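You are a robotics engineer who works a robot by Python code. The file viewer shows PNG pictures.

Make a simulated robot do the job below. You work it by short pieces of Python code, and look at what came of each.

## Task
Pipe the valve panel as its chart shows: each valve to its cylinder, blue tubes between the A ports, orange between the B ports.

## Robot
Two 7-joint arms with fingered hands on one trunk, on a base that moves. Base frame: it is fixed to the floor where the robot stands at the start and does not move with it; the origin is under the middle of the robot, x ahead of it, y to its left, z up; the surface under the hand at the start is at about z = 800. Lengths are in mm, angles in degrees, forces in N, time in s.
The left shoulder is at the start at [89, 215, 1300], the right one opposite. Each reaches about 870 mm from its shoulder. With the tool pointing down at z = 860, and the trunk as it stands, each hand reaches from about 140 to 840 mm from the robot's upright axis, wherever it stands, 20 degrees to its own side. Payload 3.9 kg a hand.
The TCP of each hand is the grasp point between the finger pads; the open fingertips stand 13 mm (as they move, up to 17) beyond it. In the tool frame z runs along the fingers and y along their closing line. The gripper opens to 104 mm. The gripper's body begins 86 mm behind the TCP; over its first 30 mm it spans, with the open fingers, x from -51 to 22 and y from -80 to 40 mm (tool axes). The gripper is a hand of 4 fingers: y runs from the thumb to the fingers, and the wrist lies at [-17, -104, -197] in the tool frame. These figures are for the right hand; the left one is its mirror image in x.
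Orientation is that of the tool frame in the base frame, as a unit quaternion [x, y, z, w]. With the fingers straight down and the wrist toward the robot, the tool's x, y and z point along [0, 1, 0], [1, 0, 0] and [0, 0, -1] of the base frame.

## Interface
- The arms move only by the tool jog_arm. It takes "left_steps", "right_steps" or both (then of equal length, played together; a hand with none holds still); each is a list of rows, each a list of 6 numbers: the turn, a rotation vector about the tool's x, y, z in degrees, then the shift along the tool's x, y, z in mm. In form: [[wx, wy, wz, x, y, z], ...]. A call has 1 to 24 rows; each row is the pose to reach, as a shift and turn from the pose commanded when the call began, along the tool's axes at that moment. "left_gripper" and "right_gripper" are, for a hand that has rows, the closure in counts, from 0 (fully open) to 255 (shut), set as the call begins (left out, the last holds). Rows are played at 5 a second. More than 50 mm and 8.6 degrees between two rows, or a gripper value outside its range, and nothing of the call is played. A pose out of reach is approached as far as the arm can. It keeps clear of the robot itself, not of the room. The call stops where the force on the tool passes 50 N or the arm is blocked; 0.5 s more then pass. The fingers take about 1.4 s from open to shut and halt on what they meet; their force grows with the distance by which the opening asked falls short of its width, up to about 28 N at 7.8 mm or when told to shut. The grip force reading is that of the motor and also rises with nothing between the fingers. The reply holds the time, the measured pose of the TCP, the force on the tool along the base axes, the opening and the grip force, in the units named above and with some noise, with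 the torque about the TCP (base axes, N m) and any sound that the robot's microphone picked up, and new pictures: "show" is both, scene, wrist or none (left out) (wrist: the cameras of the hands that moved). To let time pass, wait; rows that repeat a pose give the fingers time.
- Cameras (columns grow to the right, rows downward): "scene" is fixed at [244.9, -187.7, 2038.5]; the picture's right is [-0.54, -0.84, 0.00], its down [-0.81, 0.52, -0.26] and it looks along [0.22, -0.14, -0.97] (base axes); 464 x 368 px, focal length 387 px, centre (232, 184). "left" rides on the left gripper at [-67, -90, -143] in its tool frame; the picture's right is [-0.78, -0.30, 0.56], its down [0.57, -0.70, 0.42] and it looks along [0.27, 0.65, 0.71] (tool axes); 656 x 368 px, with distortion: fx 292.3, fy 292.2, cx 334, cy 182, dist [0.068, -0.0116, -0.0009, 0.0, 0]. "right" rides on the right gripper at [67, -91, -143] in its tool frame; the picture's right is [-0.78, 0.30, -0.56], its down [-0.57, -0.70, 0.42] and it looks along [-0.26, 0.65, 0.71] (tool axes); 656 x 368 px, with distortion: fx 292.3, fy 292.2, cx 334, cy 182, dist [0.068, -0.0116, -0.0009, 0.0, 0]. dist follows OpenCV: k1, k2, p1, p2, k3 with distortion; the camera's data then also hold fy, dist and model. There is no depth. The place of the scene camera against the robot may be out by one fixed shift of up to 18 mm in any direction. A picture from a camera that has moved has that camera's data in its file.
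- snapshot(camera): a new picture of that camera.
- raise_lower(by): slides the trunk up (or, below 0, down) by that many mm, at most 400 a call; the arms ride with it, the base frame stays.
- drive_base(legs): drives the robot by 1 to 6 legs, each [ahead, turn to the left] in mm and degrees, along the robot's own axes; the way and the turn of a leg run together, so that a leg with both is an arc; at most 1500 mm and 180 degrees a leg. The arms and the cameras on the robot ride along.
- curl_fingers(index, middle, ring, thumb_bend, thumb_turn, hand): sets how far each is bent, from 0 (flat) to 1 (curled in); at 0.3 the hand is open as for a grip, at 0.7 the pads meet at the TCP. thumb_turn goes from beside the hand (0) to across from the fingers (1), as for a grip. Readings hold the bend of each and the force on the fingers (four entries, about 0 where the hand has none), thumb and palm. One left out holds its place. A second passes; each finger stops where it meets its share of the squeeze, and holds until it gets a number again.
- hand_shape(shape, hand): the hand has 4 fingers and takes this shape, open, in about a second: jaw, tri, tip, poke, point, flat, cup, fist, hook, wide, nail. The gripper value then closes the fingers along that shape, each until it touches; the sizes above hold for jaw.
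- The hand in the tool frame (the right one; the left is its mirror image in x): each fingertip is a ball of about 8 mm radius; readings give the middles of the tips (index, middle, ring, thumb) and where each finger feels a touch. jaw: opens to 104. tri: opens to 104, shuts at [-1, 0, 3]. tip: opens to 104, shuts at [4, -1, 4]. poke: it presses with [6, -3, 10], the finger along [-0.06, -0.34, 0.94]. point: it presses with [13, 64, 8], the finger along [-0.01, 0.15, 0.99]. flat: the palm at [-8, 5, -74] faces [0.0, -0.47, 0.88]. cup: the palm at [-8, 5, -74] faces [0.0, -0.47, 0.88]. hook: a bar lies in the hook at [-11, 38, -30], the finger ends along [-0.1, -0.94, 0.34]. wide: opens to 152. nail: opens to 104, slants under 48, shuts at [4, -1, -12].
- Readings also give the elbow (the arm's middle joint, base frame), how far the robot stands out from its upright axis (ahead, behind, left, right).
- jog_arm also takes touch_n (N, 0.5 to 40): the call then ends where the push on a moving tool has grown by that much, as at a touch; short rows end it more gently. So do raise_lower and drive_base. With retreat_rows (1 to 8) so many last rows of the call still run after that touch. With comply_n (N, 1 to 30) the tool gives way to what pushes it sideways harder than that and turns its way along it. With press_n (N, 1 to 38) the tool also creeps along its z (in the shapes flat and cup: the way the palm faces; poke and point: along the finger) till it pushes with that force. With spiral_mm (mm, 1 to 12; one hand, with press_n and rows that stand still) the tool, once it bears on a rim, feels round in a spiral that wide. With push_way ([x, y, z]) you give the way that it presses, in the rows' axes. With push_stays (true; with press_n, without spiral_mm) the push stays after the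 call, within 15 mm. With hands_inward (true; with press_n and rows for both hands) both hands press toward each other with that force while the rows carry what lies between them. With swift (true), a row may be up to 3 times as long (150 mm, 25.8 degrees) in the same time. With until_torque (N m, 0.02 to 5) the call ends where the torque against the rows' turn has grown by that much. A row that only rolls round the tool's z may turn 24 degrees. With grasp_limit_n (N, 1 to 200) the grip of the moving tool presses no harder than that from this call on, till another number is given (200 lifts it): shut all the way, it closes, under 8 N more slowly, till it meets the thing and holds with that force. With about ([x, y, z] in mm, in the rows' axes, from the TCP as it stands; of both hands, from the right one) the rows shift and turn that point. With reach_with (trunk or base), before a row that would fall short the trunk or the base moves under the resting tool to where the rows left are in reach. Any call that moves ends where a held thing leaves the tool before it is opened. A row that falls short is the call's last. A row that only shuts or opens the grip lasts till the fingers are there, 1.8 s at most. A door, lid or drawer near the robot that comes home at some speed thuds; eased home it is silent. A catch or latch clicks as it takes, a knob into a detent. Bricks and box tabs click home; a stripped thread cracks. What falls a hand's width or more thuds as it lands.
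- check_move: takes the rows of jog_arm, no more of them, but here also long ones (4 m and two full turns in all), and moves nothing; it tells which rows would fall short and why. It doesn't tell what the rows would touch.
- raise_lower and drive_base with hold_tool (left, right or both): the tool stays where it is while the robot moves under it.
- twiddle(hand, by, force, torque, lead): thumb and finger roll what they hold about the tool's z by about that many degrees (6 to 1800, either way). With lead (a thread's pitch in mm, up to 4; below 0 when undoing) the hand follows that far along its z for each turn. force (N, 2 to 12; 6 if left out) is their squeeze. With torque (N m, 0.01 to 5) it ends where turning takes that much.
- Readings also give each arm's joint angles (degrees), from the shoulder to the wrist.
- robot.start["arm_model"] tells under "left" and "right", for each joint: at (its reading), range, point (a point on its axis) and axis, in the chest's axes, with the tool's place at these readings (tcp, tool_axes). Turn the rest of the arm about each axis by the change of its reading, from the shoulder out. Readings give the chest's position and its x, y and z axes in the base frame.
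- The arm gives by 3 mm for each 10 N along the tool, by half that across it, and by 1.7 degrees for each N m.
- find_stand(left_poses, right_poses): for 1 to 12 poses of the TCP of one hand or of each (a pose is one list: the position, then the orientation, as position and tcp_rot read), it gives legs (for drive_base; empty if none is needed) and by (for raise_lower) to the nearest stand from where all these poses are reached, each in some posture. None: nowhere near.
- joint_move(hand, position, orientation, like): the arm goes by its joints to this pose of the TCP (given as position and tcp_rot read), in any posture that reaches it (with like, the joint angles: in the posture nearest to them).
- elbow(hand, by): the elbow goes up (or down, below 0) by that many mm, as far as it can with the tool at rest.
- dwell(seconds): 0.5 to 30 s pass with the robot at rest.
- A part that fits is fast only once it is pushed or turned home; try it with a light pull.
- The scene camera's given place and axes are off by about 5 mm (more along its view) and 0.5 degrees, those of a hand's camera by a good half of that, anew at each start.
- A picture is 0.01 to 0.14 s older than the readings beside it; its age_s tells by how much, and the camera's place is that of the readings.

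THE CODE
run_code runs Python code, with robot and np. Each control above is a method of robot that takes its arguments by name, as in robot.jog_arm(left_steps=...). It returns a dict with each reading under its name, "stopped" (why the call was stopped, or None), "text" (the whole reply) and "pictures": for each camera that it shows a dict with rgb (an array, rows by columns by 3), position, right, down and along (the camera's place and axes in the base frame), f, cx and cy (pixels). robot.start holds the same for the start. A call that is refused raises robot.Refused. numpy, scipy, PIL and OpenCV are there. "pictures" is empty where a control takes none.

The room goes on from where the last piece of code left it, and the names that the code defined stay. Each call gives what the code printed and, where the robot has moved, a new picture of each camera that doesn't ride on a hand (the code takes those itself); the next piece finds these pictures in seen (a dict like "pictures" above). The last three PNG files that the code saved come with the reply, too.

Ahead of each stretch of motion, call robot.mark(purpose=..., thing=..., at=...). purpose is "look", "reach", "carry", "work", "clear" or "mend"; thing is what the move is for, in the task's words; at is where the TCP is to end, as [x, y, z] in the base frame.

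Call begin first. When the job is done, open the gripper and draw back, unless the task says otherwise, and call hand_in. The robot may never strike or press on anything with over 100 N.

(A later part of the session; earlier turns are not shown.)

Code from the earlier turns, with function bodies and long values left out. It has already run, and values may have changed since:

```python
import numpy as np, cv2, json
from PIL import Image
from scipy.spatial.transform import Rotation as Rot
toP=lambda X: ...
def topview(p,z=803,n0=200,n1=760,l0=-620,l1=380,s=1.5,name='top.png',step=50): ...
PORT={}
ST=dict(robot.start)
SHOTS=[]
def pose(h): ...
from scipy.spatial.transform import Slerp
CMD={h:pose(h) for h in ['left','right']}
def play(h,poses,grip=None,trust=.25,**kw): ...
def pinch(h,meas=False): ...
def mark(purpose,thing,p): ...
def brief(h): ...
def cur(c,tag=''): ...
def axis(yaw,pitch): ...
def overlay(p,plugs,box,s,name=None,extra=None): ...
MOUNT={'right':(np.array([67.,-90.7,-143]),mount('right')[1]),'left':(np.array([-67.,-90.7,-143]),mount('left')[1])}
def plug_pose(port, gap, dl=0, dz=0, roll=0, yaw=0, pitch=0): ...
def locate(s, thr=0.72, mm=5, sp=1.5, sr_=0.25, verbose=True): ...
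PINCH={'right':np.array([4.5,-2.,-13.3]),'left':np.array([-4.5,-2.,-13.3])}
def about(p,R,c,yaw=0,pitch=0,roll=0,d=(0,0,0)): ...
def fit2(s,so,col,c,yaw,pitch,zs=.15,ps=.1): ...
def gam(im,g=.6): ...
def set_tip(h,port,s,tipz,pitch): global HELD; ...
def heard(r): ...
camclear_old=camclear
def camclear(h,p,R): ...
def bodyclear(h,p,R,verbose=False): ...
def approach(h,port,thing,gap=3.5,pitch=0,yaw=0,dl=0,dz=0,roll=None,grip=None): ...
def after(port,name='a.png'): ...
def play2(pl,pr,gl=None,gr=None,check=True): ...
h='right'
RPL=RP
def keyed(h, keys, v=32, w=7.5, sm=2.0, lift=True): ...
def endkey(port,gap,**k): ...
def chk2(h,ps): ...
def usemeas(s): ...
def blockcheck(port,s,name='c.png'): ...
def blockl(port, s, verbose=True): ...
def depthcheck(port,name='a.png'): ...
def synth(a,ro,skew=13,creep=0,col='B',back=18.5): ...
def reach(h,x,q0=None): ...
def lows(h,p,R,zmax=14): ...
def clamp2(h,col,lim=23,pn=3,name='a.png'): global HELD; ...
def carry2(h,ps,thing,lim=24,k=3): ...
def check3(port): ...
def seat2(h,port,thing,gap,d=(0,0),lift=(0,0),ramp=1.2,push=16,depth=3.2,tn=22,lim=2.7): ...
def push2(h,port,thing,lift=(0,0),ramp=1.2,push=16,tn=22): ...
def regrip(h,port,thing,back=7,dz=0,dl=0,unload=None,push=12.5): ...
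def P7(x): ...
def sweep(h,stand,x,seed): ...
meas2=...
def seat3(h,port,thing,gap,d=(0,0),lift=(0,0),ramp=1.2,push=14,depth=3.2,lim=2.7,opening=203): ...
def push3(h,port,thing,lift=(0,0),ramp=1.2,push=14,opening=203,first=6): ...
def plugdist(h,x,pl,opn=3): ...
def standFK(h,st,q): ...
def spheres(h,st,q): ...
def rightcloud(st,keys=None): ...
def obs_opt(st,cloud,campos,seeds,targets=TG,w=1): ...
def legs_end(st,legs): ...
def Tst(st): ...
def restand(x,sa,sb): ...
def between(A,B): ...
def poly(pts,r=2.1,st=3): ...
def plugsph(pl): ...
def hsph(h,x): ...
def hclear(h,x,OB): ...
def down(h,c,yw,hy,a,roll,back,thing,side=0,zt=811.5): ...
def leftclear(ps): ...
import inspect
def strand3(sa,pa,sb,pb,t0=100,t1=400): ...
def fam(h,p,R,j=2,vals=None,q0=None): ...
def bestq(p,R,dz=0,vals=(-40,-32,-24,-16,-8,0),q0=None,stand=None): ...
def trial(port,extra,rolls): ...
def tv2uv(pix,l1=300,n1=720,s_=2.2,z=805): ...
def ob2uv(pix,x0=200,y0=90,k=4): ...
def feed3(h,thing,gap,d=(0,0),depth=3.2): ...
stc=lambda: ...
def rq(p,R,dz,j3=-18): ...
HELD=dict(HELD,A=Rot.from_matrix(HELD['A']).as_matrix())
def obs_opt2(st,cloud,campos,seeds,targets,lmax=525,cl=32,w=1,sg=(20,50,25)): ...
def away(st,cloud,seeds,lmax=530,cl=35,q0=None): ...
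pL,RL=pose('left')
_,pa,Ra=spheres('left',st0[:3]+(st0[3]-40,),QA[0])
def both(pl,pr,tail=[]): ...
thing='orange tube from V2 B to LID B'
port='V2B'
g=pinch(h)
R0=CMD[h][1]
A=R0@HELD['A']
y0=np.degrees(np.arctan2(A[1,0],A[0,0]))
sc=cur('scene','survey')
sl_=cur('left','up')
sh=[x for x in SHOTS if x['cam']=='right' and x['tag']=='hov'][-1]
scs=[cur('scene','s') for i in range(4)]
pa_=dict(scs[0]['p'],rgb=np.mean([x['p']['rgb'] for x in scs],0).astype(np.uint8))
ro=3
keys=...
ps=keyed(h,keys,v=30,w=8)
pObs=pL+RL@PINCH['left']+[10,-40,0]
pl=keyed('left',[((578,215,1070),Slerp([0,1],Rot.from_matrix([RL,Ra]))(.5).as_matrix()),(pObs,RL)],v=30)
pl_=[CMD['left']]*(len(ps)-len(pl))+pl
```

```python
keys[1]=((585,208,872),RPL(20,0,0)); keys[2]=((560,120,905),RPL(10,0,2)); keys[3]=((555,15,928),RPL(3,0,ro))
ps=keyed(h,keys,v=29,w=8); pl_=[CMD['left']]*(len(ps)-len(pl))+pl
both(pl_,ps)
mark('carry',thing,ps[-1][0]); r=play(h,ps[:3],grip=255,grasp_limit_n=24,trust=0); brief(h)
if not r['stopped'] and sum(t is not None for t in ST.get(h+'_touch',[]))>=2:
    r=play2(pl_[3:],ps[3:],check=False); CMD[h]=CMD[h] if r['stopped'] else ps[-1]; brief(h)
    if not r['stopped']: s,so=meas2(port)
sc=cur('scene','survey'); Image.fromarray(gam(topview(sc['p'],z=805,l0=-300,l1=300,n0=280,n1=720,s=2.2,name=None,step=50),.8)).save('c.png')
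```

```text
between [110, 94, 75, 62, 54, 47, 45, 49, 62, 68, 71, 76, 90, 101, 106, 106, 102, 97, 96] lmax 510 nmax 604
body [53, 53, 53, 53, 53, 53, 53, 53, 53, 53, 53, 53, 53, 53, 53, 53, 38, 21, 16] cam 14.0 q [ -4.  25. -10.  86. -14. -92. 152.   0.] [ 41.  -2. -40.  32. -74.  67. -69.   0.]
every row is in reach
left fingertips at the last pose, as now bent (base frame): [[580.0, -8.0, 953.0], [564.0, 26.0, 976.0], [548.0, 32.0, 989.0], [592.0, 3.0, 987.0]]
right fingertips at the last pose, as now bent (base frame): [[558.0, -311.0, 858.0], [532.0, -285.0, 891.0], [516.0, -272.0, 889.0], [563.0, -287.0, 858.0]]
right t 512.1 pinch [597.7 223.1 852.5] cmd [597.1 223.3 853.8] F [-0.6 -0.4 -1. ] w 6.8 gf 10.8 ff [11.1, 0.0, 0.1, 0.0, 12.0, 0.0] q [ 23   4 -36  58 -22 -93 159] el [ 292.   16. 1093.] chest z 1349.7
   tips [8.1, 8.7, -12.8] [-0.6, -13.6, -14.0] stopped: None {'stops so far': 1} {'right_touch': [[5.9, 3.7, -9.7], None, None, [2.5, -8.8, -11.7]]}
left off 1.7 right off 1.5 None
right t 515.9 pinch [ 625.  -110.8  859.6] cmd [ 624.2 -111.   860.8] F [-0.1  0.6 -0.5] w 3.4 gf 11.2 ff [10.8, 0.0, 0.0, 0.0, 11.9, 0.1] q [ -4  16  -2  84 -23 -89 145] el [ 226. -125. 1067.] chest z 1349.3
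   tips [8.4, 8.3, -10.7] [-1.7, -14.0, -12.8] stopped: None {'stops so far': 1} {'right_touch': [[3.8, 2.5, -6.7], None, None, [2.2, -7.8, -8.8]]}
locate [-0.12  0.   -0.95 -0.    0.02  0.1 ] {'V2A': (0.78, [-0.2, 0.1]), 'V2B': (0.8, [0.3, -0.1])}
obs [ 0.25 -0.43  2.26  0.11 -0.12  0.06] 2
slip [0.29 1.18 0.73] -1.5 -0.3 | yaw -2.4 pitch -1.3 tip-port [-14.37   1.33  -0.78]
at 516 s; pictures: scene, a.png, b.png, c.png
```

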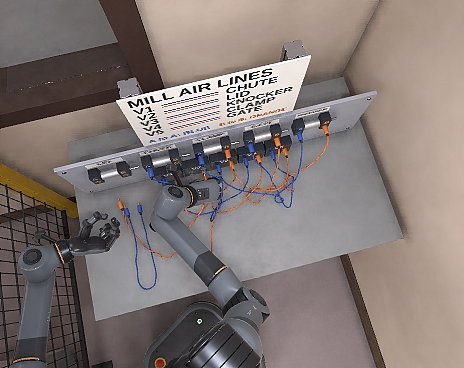

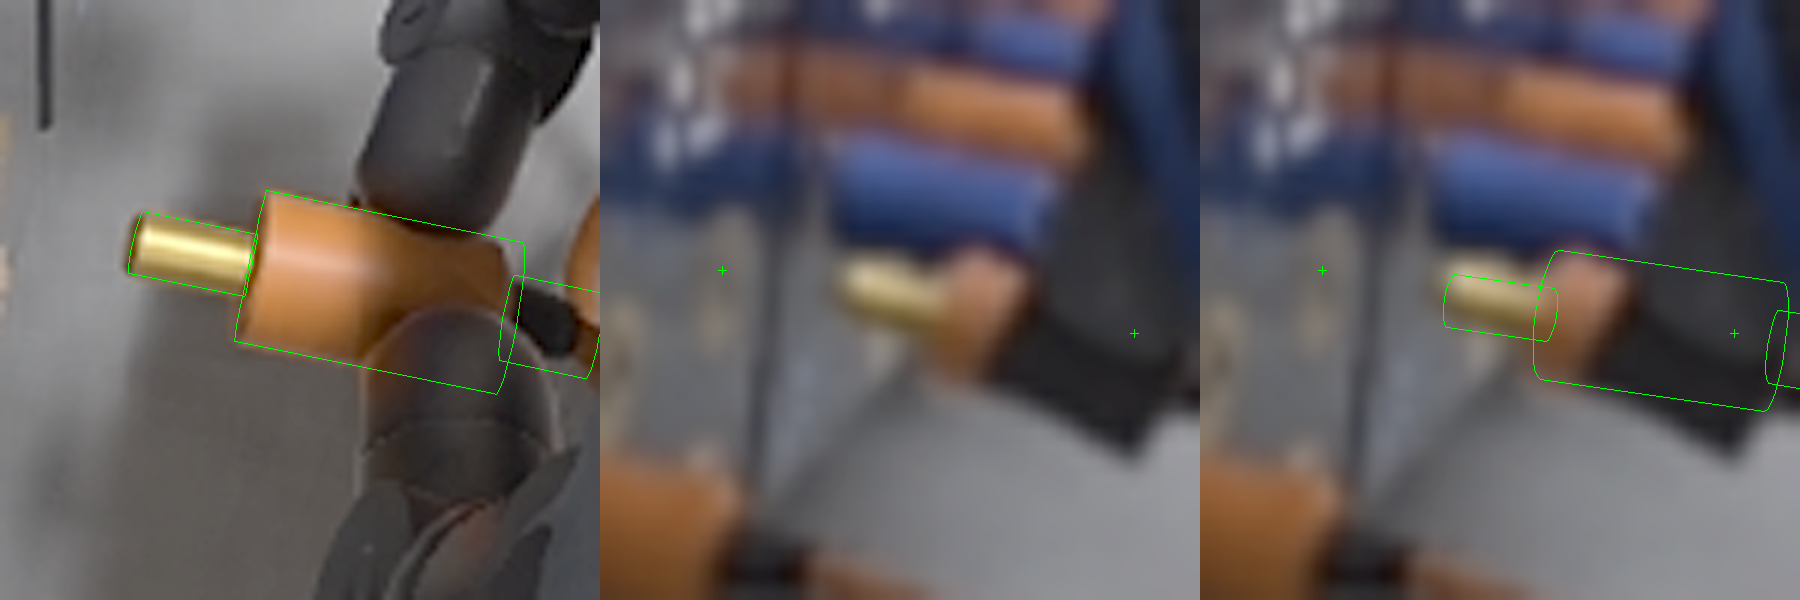

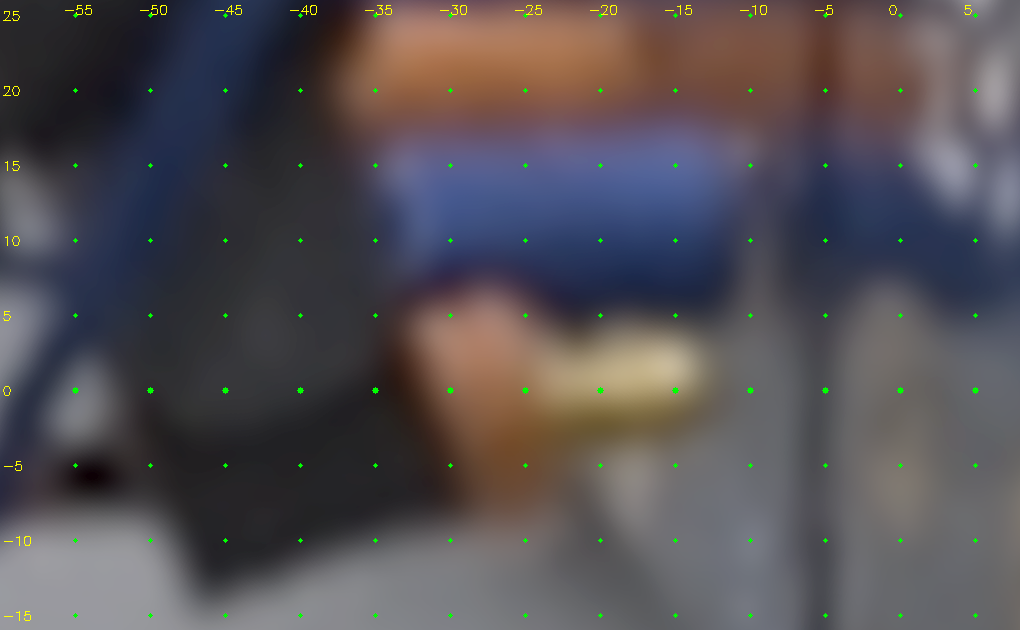

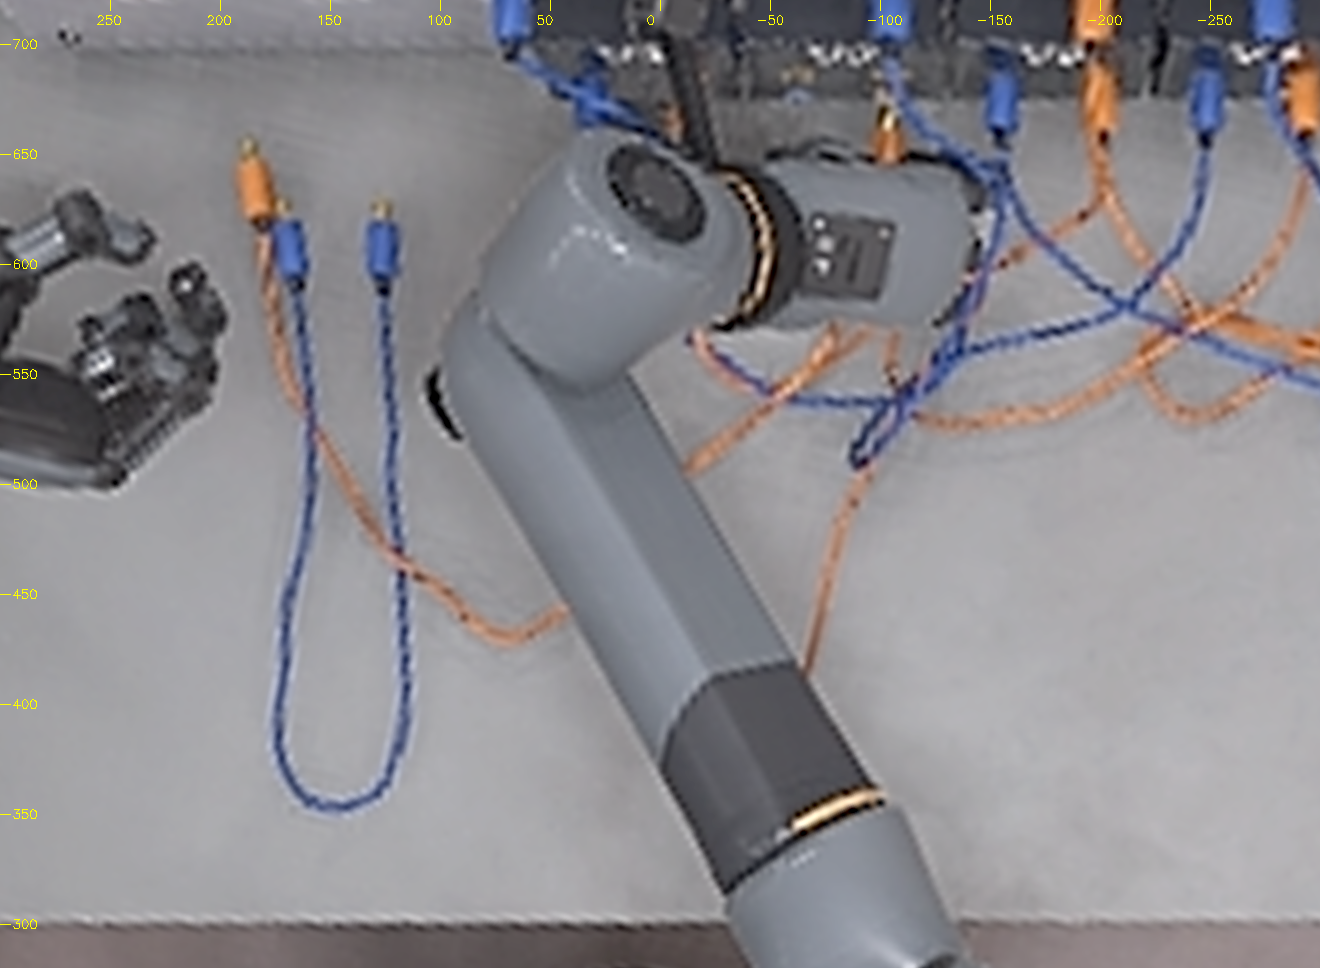

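```python
set_tip(h,port,s,1.7,8)
for ro,pi_,yy in((3,4,-1),(3,8,-1),(0,8,-1),(6,8,-1),(3,10,0),(3,12,0)):
    p,R=plug_pose(port,-11,roll=ro,pitch=pi_,yaw=yy); p=p+[0,0,27*np.sin(np.radians(pi_))]; print(ro,pi_,yy,end=' '); bodyclear(h,p,R,True)
p,R=plug_pose(port,-3.5,roll=3,pitch=4.5,yaw=-1); bodyclear(h,p,R,True)
Image.fromarray(cv2.resize(gam(s['p']['rgb']),None,fx=2,fy=2,interpolation=cv2.INTER_CUBIC)).save('c.png')
```

```text
tip-port [-14.14   2.52   1.7 ] yaw 2.2 pitch 8.0 pinch in plug axes [-17.2  -1.2   3.7] d [ 0.92 -0.25  0.3 ]
3 4 -1 plugs iDIP 9 | panel thIP 7 | bench thD 56 | cam-plugs 59 cam-panel -5 wrist [ 590.   -1. 1031.]
3 8 -1 plugs iDIP 9 | panel thIP 8 | bench rPIP 54 | cam-plugs 59 cam-panel -2 wrist [ 578.   -1. 1027.]
0 8 -1 plugs iDIP 11 | panel thIP 8 | bench rPIP 55 | cam-plugs 50 cam-panel -2 wrist [ 579.    9. 1021.]
6 8 -1 plugs iPIP 7 | panel thIP 8 | bench rPIP 53 | cam-plugs 65 cam-panel -4 wrist [ 577.  -10. 1033.]
3 10 0 plugs iDIP 9 | panel thIP 9 | bench rPIP 53 | cam-plugs 59 cam-panel -1 wrist [ 571.   -2. 1025.]
3 12 0 plugs iDIP 9 | panel thIP 9 | bench rPIP 52 | cam-plugs 60 cam-panel -0 wrist [ 565.   -2. 1022.]
plugs iDIP 9 | panel thIP 15 | bench thD 54 | cam-plugs 57 cam-panel -7 wrist [ 581.   -1. 1028.]
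at 516 s; pictures: c.png
```

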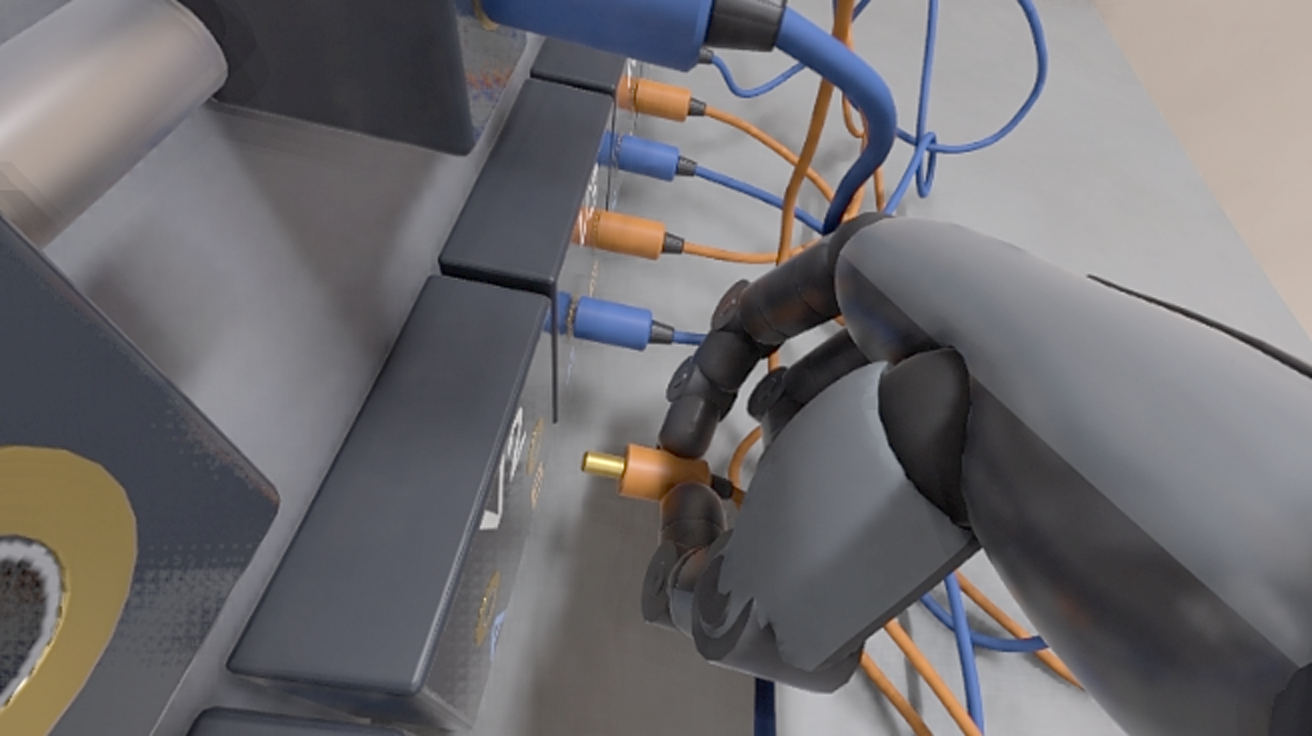

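```python
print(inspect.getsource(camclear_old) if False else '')
def posed(port,gap,ro,pi_,yy):
    # plug level in the bore, hand tilted by pi_ about the pinch
    p,R=plug_pose(port,gap,roll=ro,pitch=0,yaw=0); return about(p,R,p+R@PINCH[h],yaw=yy,pitch=pi_)
for ro in(-16,-12,-8,-4,0,4,8,12,16,20):
    row=[]
    for pi_ in(4,8,12,16):
        cs=[camclear(h,*posed(port,gp_,ro,pi_,-1)) for gp_ in(-3,-7,-11.5)]; x=posed(port,-11.5,ro,pi_,-1); t,M=MOUNT[h]
        row.append('%3.0f/%3.0f %s'%(min(cs),bodyclear(h,*x),(x[0]+x[1]@t).round().astype(int).tolist()))
    print(ro,' | '.join(row))
print('now',toP(s['pk']['position']).round(), camclear(h,*CMD[h]))
```

```text
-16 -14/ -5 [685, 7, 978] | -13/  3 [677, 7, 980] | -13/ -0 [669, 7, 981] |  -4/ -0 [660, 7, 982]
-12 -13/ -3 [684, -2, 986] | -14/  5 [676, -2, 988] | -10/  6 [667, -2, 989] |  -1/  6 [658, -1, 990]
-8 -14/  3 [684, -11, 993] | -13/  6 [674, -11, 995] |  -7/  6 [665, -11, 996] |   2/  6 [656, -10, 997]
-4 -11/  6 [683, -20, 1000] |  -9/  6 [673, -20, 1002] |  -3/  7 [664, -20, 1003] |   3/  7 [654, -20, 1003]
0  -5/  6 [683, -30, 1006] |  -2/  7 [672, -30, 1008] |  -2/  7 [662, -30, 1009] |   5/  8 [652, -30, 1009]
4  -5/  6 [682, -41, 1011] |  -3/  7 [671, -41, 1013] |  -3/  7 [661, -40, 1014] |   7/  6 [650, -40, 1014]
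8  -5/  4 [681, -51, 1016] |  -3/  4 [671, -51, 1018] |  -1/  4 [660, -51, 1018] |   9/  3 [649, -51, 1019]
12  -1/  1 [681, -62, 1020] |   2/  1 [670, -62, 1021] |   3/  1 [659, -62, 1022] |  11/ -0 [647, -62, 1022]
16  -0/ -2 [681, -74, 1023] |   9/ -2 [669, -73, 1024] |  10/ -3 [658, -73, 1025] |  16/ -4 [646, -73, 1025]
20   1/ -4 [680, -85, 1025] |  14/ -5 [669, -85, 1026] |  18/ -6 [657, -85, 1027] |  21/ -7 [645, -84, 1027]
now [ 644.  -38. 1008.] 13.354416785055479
at 516 s; pictures: none, as the robot has not moved
```

```python
for ro in(13,15,17):
    print('roll',ro)
    for gp_ in(4.5,0,-3.3):
        x=plug_pose(port,gp_,roll=ro,pitch=5.5,yaw=0); bodyclear(h,*x,True)
x0=plug_pose(port,-3.3,roll=15,pitch=5.5,yaw=0); g0=x0[0]+x0[1]@PINCH[h]
print('tilt')
for f in(.33,.66,1):
    x=about(*x0,g0,yaw=1*f,pitch=8.5*f,roll=-4*f,d=(2*f,0,2.9*min(1,1.4*f))); bodyclear(h,*x,True)
bodyclear(h,x[0]+[6,0,0],x[1],True)
p0,R0=CMD[h]; p1,R1=plug_pose(port,4.5,roll=15,pitch=5.5,yaw=0); sl=Slerp([0,1],Rot.from_matrix([R0,R1])); print([round(camclear(h,p0+(p1-p0)*f,sl(f).as_matrix()),1) for f in np.linspace(0,1,6)])
```

```text
roll 13
plugs iPIP 6 | panel thIP 24 | bench rPIP 48 | cam-plugs 50 cam-panel -1 wrist [ 567.  -34. 1042.]
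plugs iPIP 3 | panel thIP 19 | bench rPIP 49 | cam-plugs 50 cam-panel -1 wrist [ 571.  -34. 1042.]
plugs iPIP 1 | panel thIP 16 | bench rPIP 49 | cam-plugs 51 cam-panel -1 wrist [ 574.  -34. 1043.]
roll 15
plugs iPIP 5 | panel thIP 24 | bench rPIP 48 | cam-plugs 47 cam-panel 4 wrist [ 566.  -41. 1045.]
plugs iPIP 1 | panel thIP 19 | bench rPIP 48 | cam-plugs 48 cam-panel 4 wrist [ 571.  -41. 1045.]
plugs iPIP -1 | panel thIP 16 | bench rPIP 48 | cam-plugs 48 cam-panel 4 wrist [ 574.  -41. 1045.]
roll 17
plugs iPIP 4 | panel thIP 24 | bench rPIP 47 | cam-plugs 45 cam-panel 9 wrist [ 566.  -48. 1047.]
plugs iPIP 0 | panel thIP 19 | bench rPIP 47 | cam-plugs 45 cam-panel 10 wrist [ 571.  -48. 1047.]
plugs iPIP -2 | panel thIP 16 | bench rPIP 48 | cam-plugs 46 cam-panel 10 wrist [ 574.  -48. 1048.]
tilt
plugs iPIP 1 | panel thIP 16 | bench rPIP 48 | cam-plugs 52 cam-panel 2 wrist [ 565.  -37. 1041.]
plugs iPIP 2 | panel thIP 16 | bench rPIP 47 | cam-plugs 55 cam-panel 7 wrist [ 557.  -34. 1037.]
plugs iPIP 2 | panel thIP 16 | bench rPIP 45 | cam-plugs 57 cam-panel 14 wrist [ 549.  -30. 1031.]
plugs iPIP 1 | panel thIP 10 | bench rPIP 45 | cam-plugs 57 cam-panel 9 wrist [ 555.  -30. 1031.]
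[np.float64(13.4), np.float64(10.2), np.float64(8.0), np.float64(4.8), np.float64(3.1), np.float64(3.7)]
at 516 s; pictures: none, as the robot has not moved
```

```python
approach(h,port,thing,gap=4.5,pitch=6,yaw=0,dl=-.2,dz=-.2,roll=14.5)
s,so=check3(port)
Image.fromarray(cv2.resize(gam(s['p']['rgb']),None,fx=2,fy=2,interpolation=cv2.INTER_CUBIC)).save('c.png')
```

```text
right t 517.3 pinch [ 634.6 -113.8  856.4] cmd [ 634.2 -113.2  857.4] F [-0.3  0.   0.2] w 3.4 gf 10.1 ff [11.1, 0.1, 0.0, 0.0, 11.7, 0.0] q [ -3  16   4  87 -12 -87 140] el [ 228. -130. 1072.] chest z 1349.0
   tips [8.4, 8.3, -10.7] [-0.8, -13.2, -13.7] stopped: None {'stops so far': 1} {'right_touch': [[4.2, 2.6, -6.2], None, None, [1.4, -8.3, -8.6]]}
locate [0. 0. 0. 0. 0. 0.] {}
hand cam: tip-port [-4.19 -0.51 -1.27] yaw -0.0 cam-port [ -7.  39. 159.]
free pitch -0.2 yaw -1.5 tip [-4.2  -0.19 -0.01]
at 517 s; pictures: scene, a.png, b.png, c.png
```

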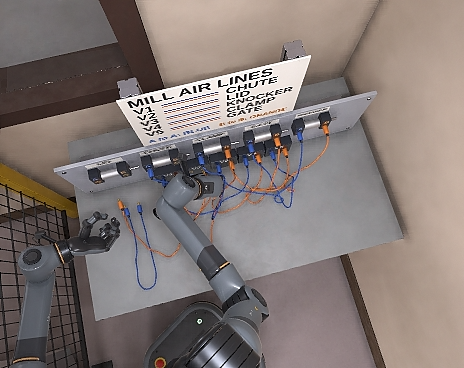

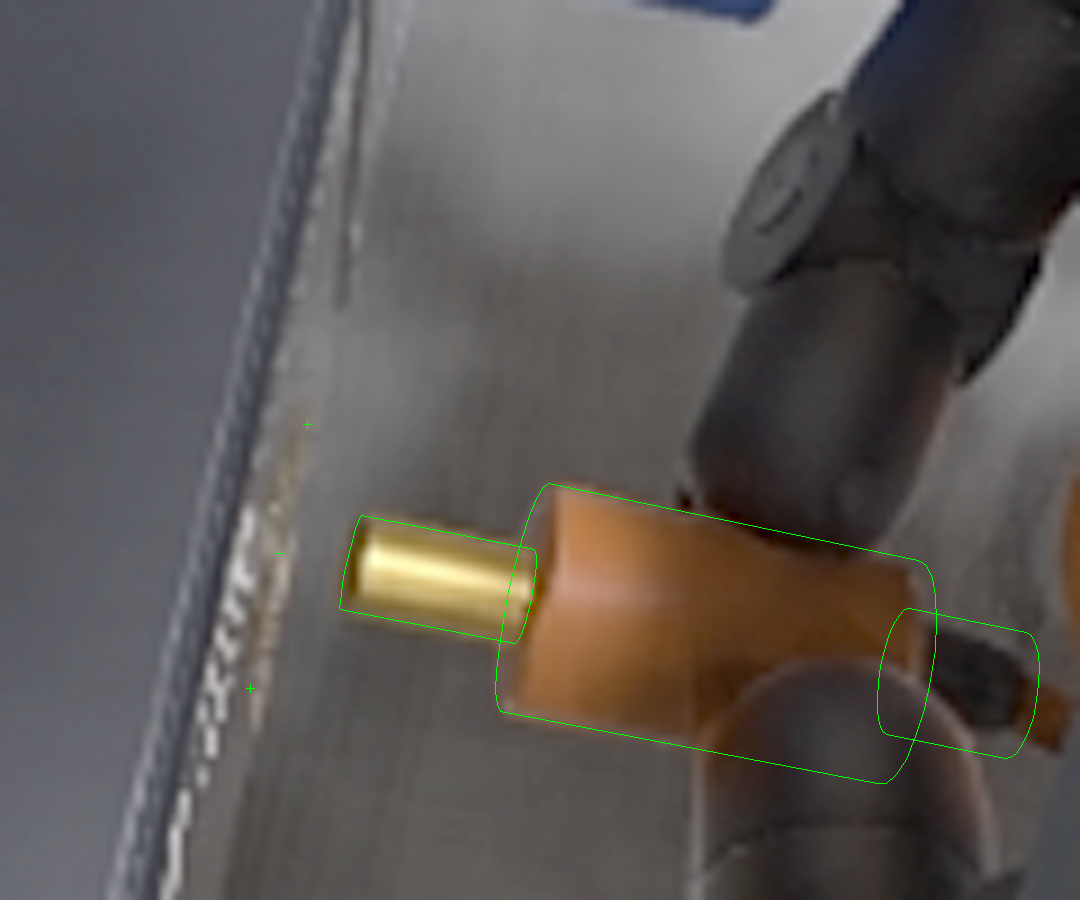

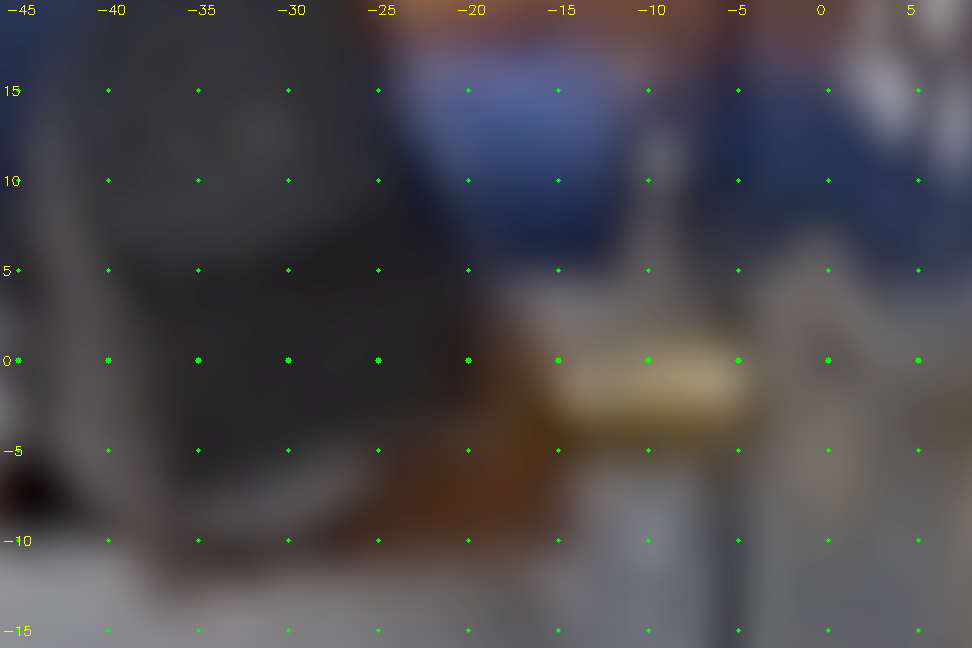

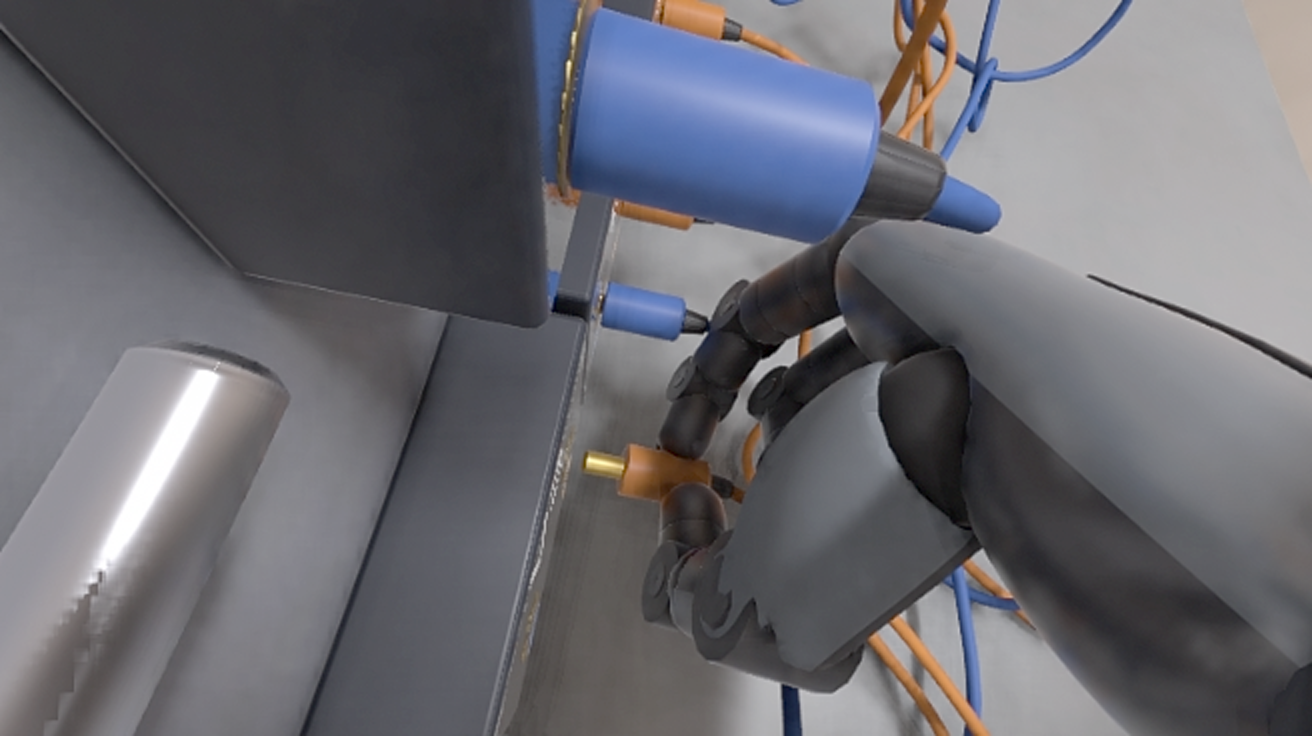

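```python
r,F=feed3(h,thing,4.2,d=(.4,1.3),depth=3.5); brief(h)
s,so=after(port)
```

```text
F0 [-0.3  0.   0.2] fed F [-2.9  0.1 -1.5] None thumb [-0.8, -13.2, -13.7]
right t 518.6 pinch [ 642.  -114.1  858.4] cmd [ 641.9 -112.8  858.7] F [-2.9  0.1 -1.5] w 3.2 gf 17.6 ff [12.6, 0.0, 0.1, 0.0, 12.4, 0.0] q [ -2  17   4  85 -12 -87 140] el [ 240. -125. 1072.] chest z 1349.0
   tips [8.4, 8.3, -10.7] [-0.8, -13.2, -13.7] stopped: None {'stops so far': 1} {'right_touch': [[4.7, 2.4, -6.7], None, None, [2.0, -8.3, -8.0]]}
at 519 s; pictures: scene, a.png
```

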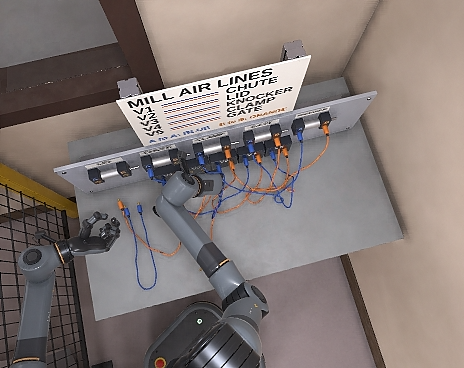

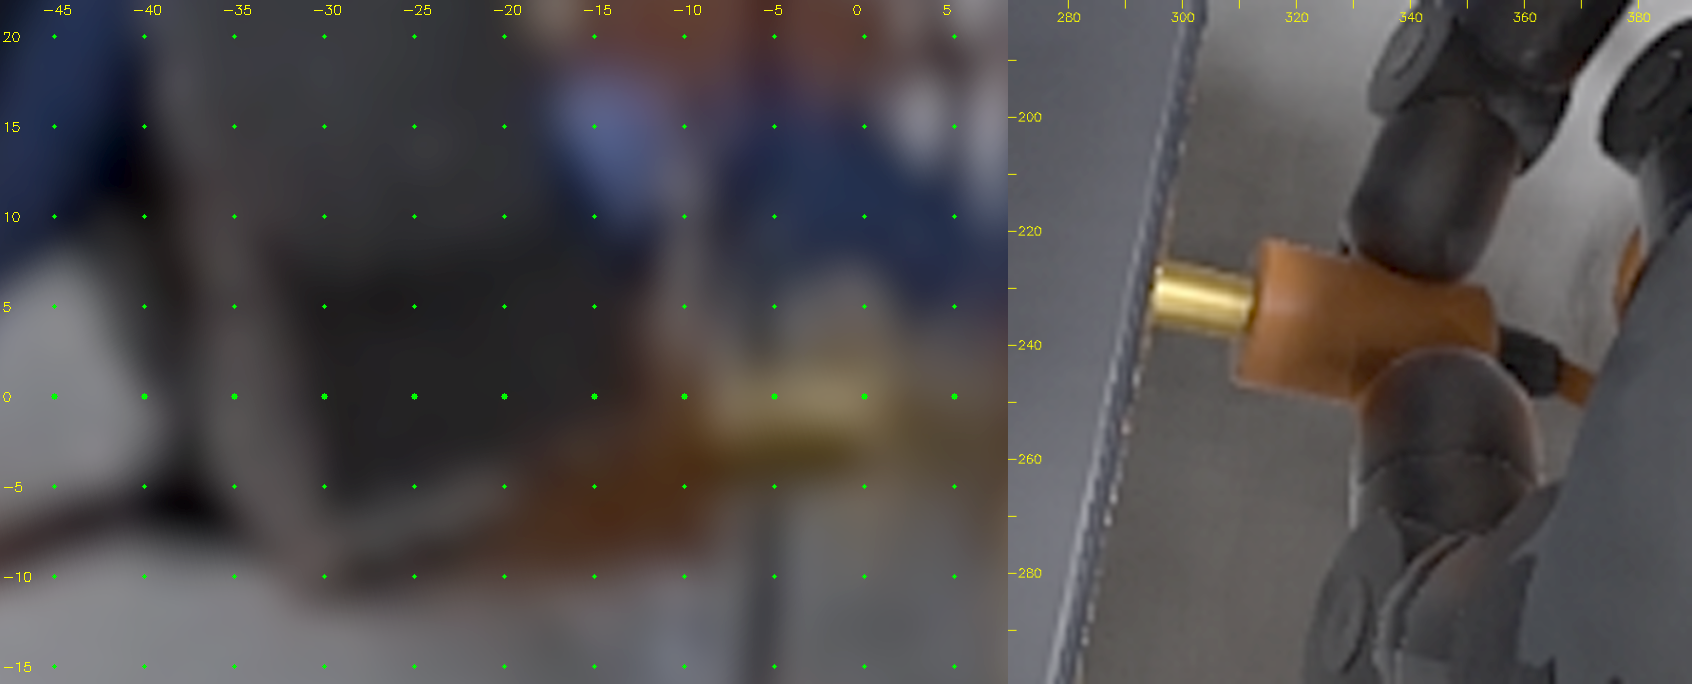

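```python
p,R=CMD[h]; g=pinch(h)
ps=[about(p,R,g,yaw=1*f,pitch=8*f,roll=-3.5*f**2,d=(3*f,0,3.1*min(1,1.6*f))) for f in(.25,.5,.75,1)]
r=play(h,ps,trust=0); brief(h)
F=toP(ST[h+'_ft_force']); s,so=after(port,'b.png')
```

```text
right t 519.9 pinch [ 644.5 -114.7  859.6] cmd [ 644.9 -112.8  861.8] F [-2.2 -2.4 -5. ] w 1.4 gf 24.0 ff [24.1, 0.1, 0.1, 0.0, 23.5, 0.0] q [ -5  16   2  86 -19 -80 146] el [ 220. -131. 1070.] chest z 1349.6
   tips [8.3, 8.8, -10.0] [-3.4, -12.0, -13.6] stopped: None {'stops so far': 1} {'right_touch': [[6.1, 5.0, -5.3], None, None, [0.9, -7.3, -6.7]]}
at 520 s; pictures: scene, b.png
```

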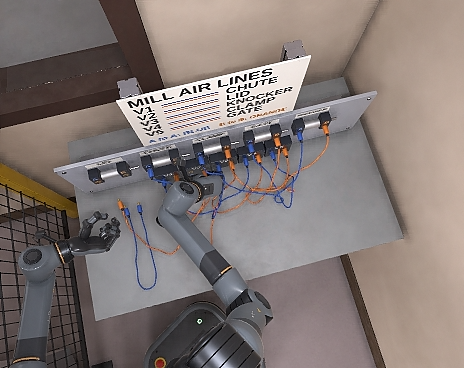

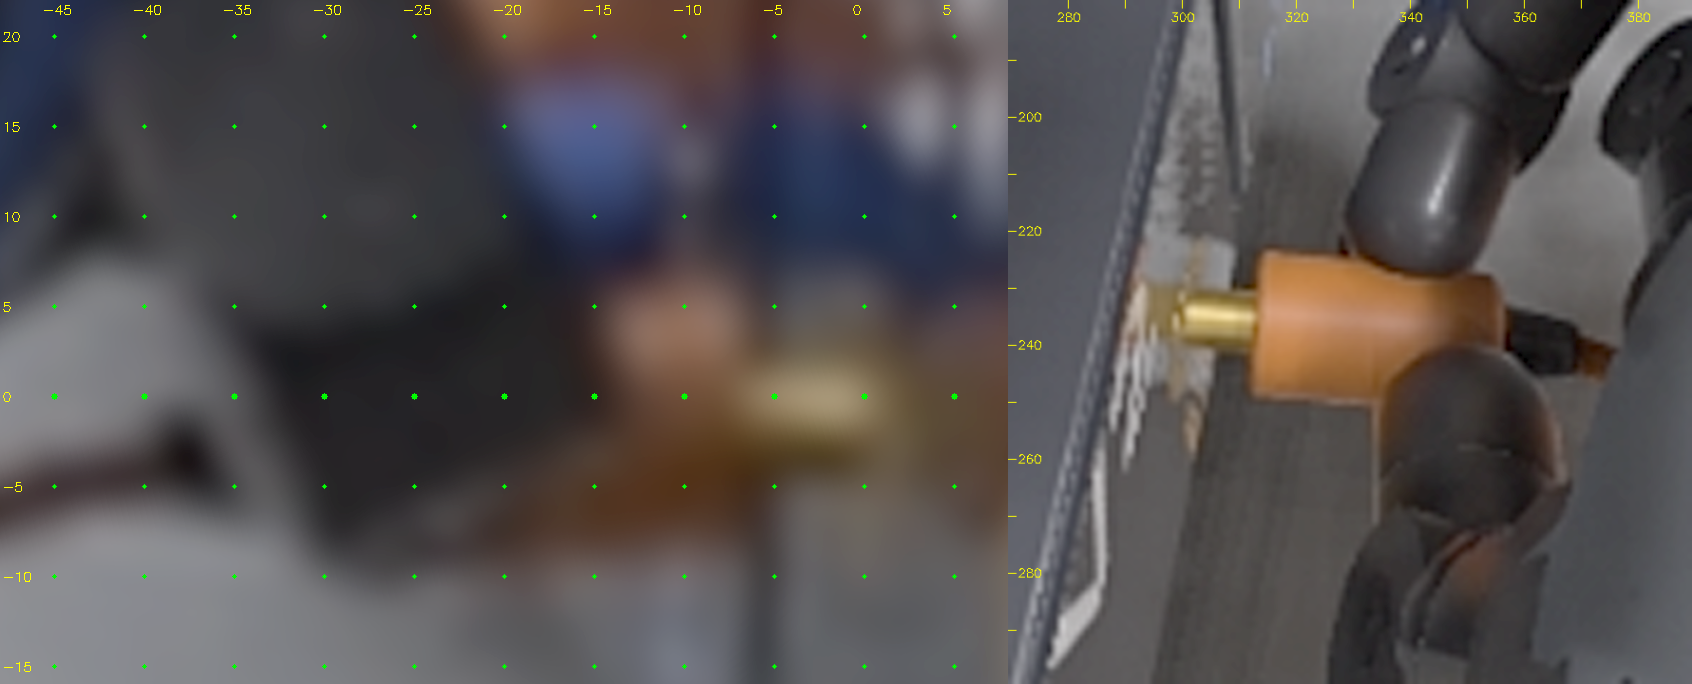

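```python
ok=push3(h,port,thing,(-.3,-.9),.8,13,203,first=4); print(ok)
s,so=after(port)
```

```text
at seal F [-7.9 -1.9 -2.5] ff [28.4, 0.1, 0.0, 0.0, 26.6, 0.0] None
STOP/short: None [-10.4  -3.4  -1.4]
right t 522.5 pinch [ 651.5 -115.7  859.5] cmd [ 661.9 -112.3  860.9] F [-22.4  -3.6  -1.9] w 0.6 gf 27.6 ff [28.7, 0.1, 0.0, 0.0, 27.7, 0.0] q [ -3  17   2  84 -19 -80 146] el [ 232. -131. 1071.] chest z 1349.7
   tips [8.3, 7.8, -10.0] [-8.4, -9.6, -15.1] stopped: None {'stops so far': 1} {'right_touch': [[4.2, 4.1, -5.3], None, None, [-5.2, -3.8, -9.0]]}
HEARD None moved [ 2.6 -2.9 -1.4]
False
at 523 s; pictures: scene, a.png
```

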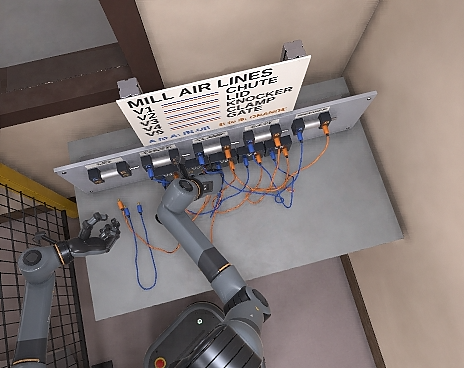

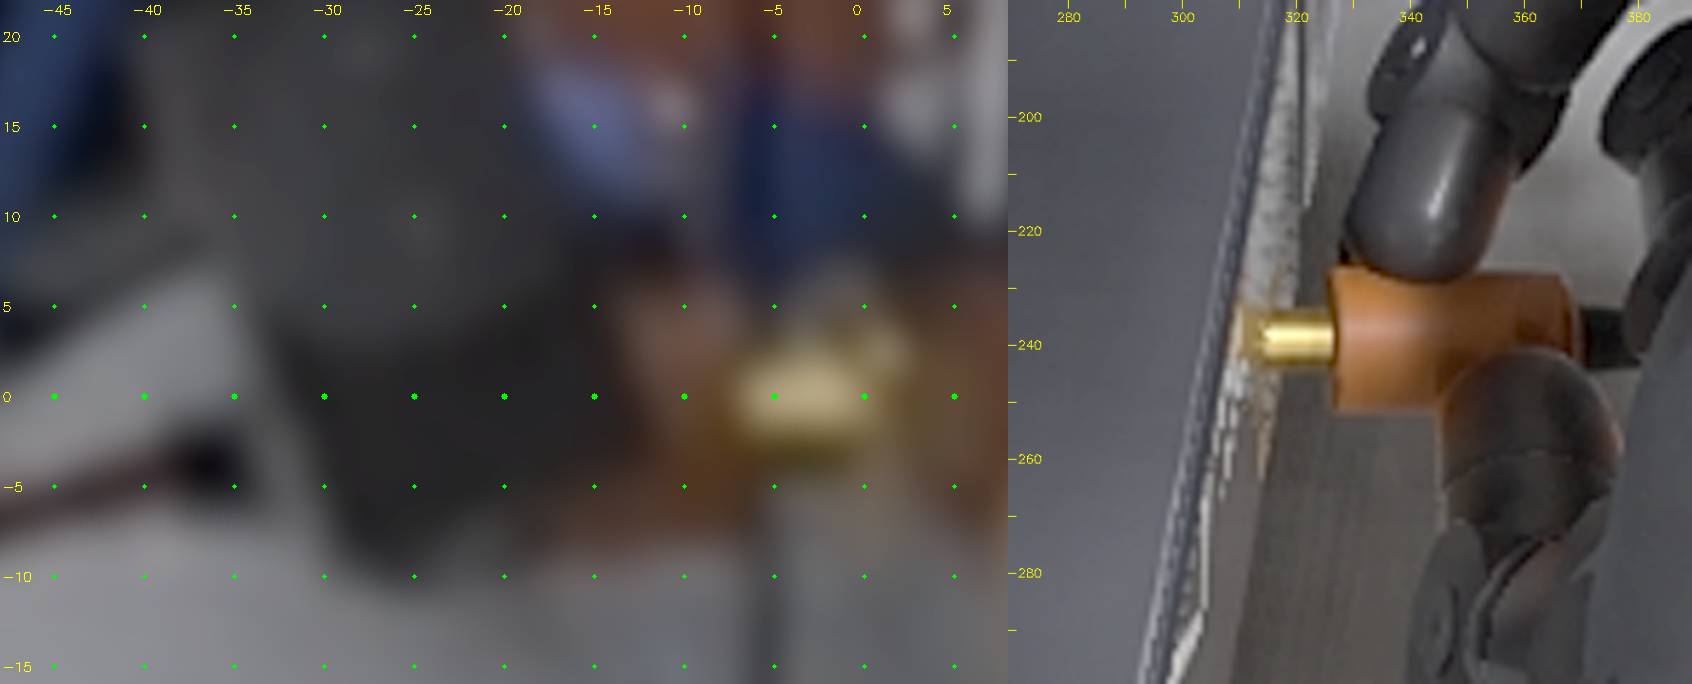

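```python
p,R=CMD[h]; mark('mend',thing+': square the cocked plug in V2 B',p+[-6,2.2,0])
r=play(h,[(p+[-3,1,0],R),(p+[-6,2.2,0],R),(p+[-6,2.2,0],R)],trust=0); brief(h); print(heard(r))
s,so=after(port)
```

```text
right t 523.4 pinch [ 651.5 -114.8  859.3] cmd [ 655.9 -110.1  860.9] F [-11.5  -6.   -0.7] w 0.3 gf 28.1 ff [31.1, 0.0, 0.0, 0.0, 27.5, 0.1] q [ -4  16   2  84 -19 -80 146] el [ 230. -128. 1073.] chest z 1349.4
   tips [8.3, 7.8, -10.0] [-8.4, -9.6, -15.1] stopped: None {'stops so far': 1} {'right_touch': [[3.8, 4.5, -4.7], None, None, [-4.8, -3.9, -7.9]]}
None
at 523 s; pictures: scene, a.png
```

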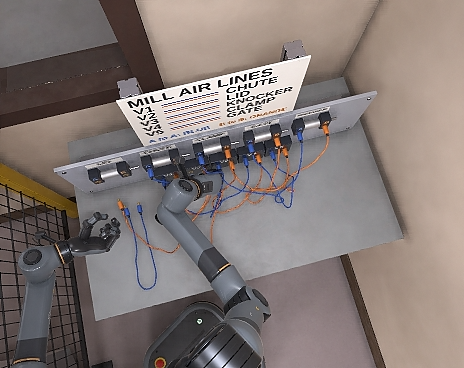

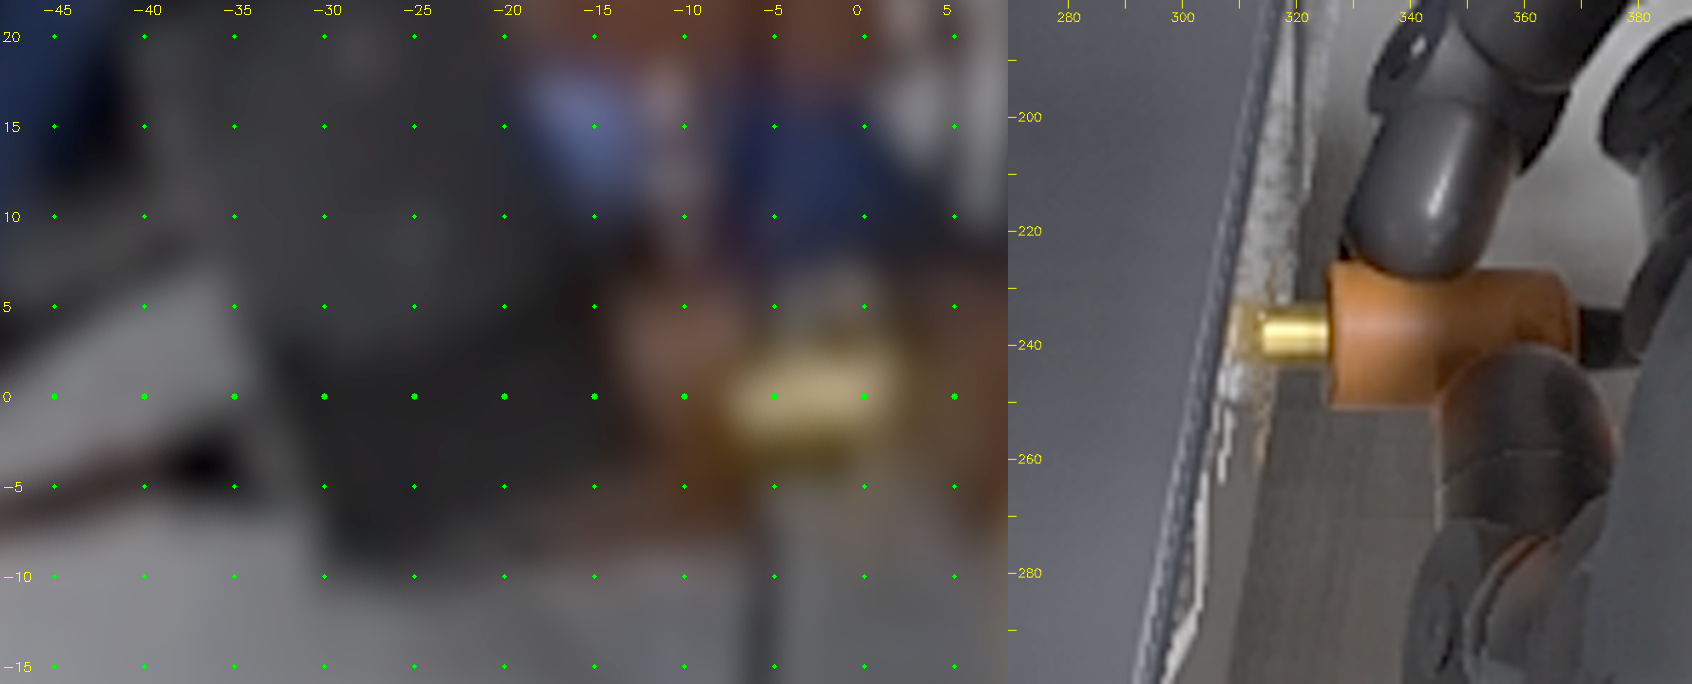

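```python
pm,Rm=pose(h); gm=pm+Rm@PINCH[h]
for dy,dr,dp in((0,0,0),(-8,0,0),(-8,3,0),(-8,5,0),(-8,7,0),(-8,5,-3)):
    x=about(pm,Rm,gm,yaw=dy,roll=dr,pitch=dp,d=(6.5,2.4,0)); print(dy,dr,dp,end=' '); bodyclear(h,*x,True)
s=cur(h,'j'); s['cmd']=(pm,Rm); locate(s); pt,Rt=s['true']; A=Rt@HELD['A']; P=PORT[port]
c_,y_,pi_=fit2(s,None,'O',P+[-6.5,-1,-.5],8,3.5,zs=5,ps=5); print(c_-P,y_,pi_,'pinch',axis(y_,pi_).T@(gm-c_))
Image.fromarray(gam(overlay(s['pk'],[(c_,y_,pi_)],[290,190,400,280],9,None))).save('a.png')
```

```text
0 0 0 plugs iPIP -4 | panel thIP 2 | bench rPIP 43 | cam-plugs 56 cam-panel 1 wrist [ 564.  -28. 1029.]
-8 0 0 plugs iPIP -2 | panel thIP -2 | bench rPIP 43 | cam-plugs 55 cam-panel 1 wrist [ 576.  -16. 1029.]
-8 3 0 plugs iPIP -3 | panel thIP -2 | bench rPIP 42 | cam-plugs 51 cam-panel 4 wrist [ 575.  -25. 1033.]
-8 5 0 plugs iPIP -4 | panel thIP -2 | bench rPIP 42 | cam-plugs 49 cam-panel 10 wrist [ 574.  -31. 1035.]
-8 7 0 plugs iPIP -6 | panel thIP -2 | bench rPIP 41 | cam-plugs 47 cam-panel 15 wrist [ 573.  -37. 1038.]
-8 5 -3 plugs iPIP -4 | panel thIP -2 | bench rPIP 44 | cam-plugs 48 cam-panel 10 wrist [ 584.  -32. 1040.]
locate [ 0.09 -0.43  0.02  0.    0.   -0.  ] {'V2A': (0.75, [0.0, 0.0])}
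[-6.62 -1.68 -0.5 ] 7.938091860981095 3.499400045622588 pinch [-8.89 -0.97  2.58]
at 523 s; pictures: a.png
```

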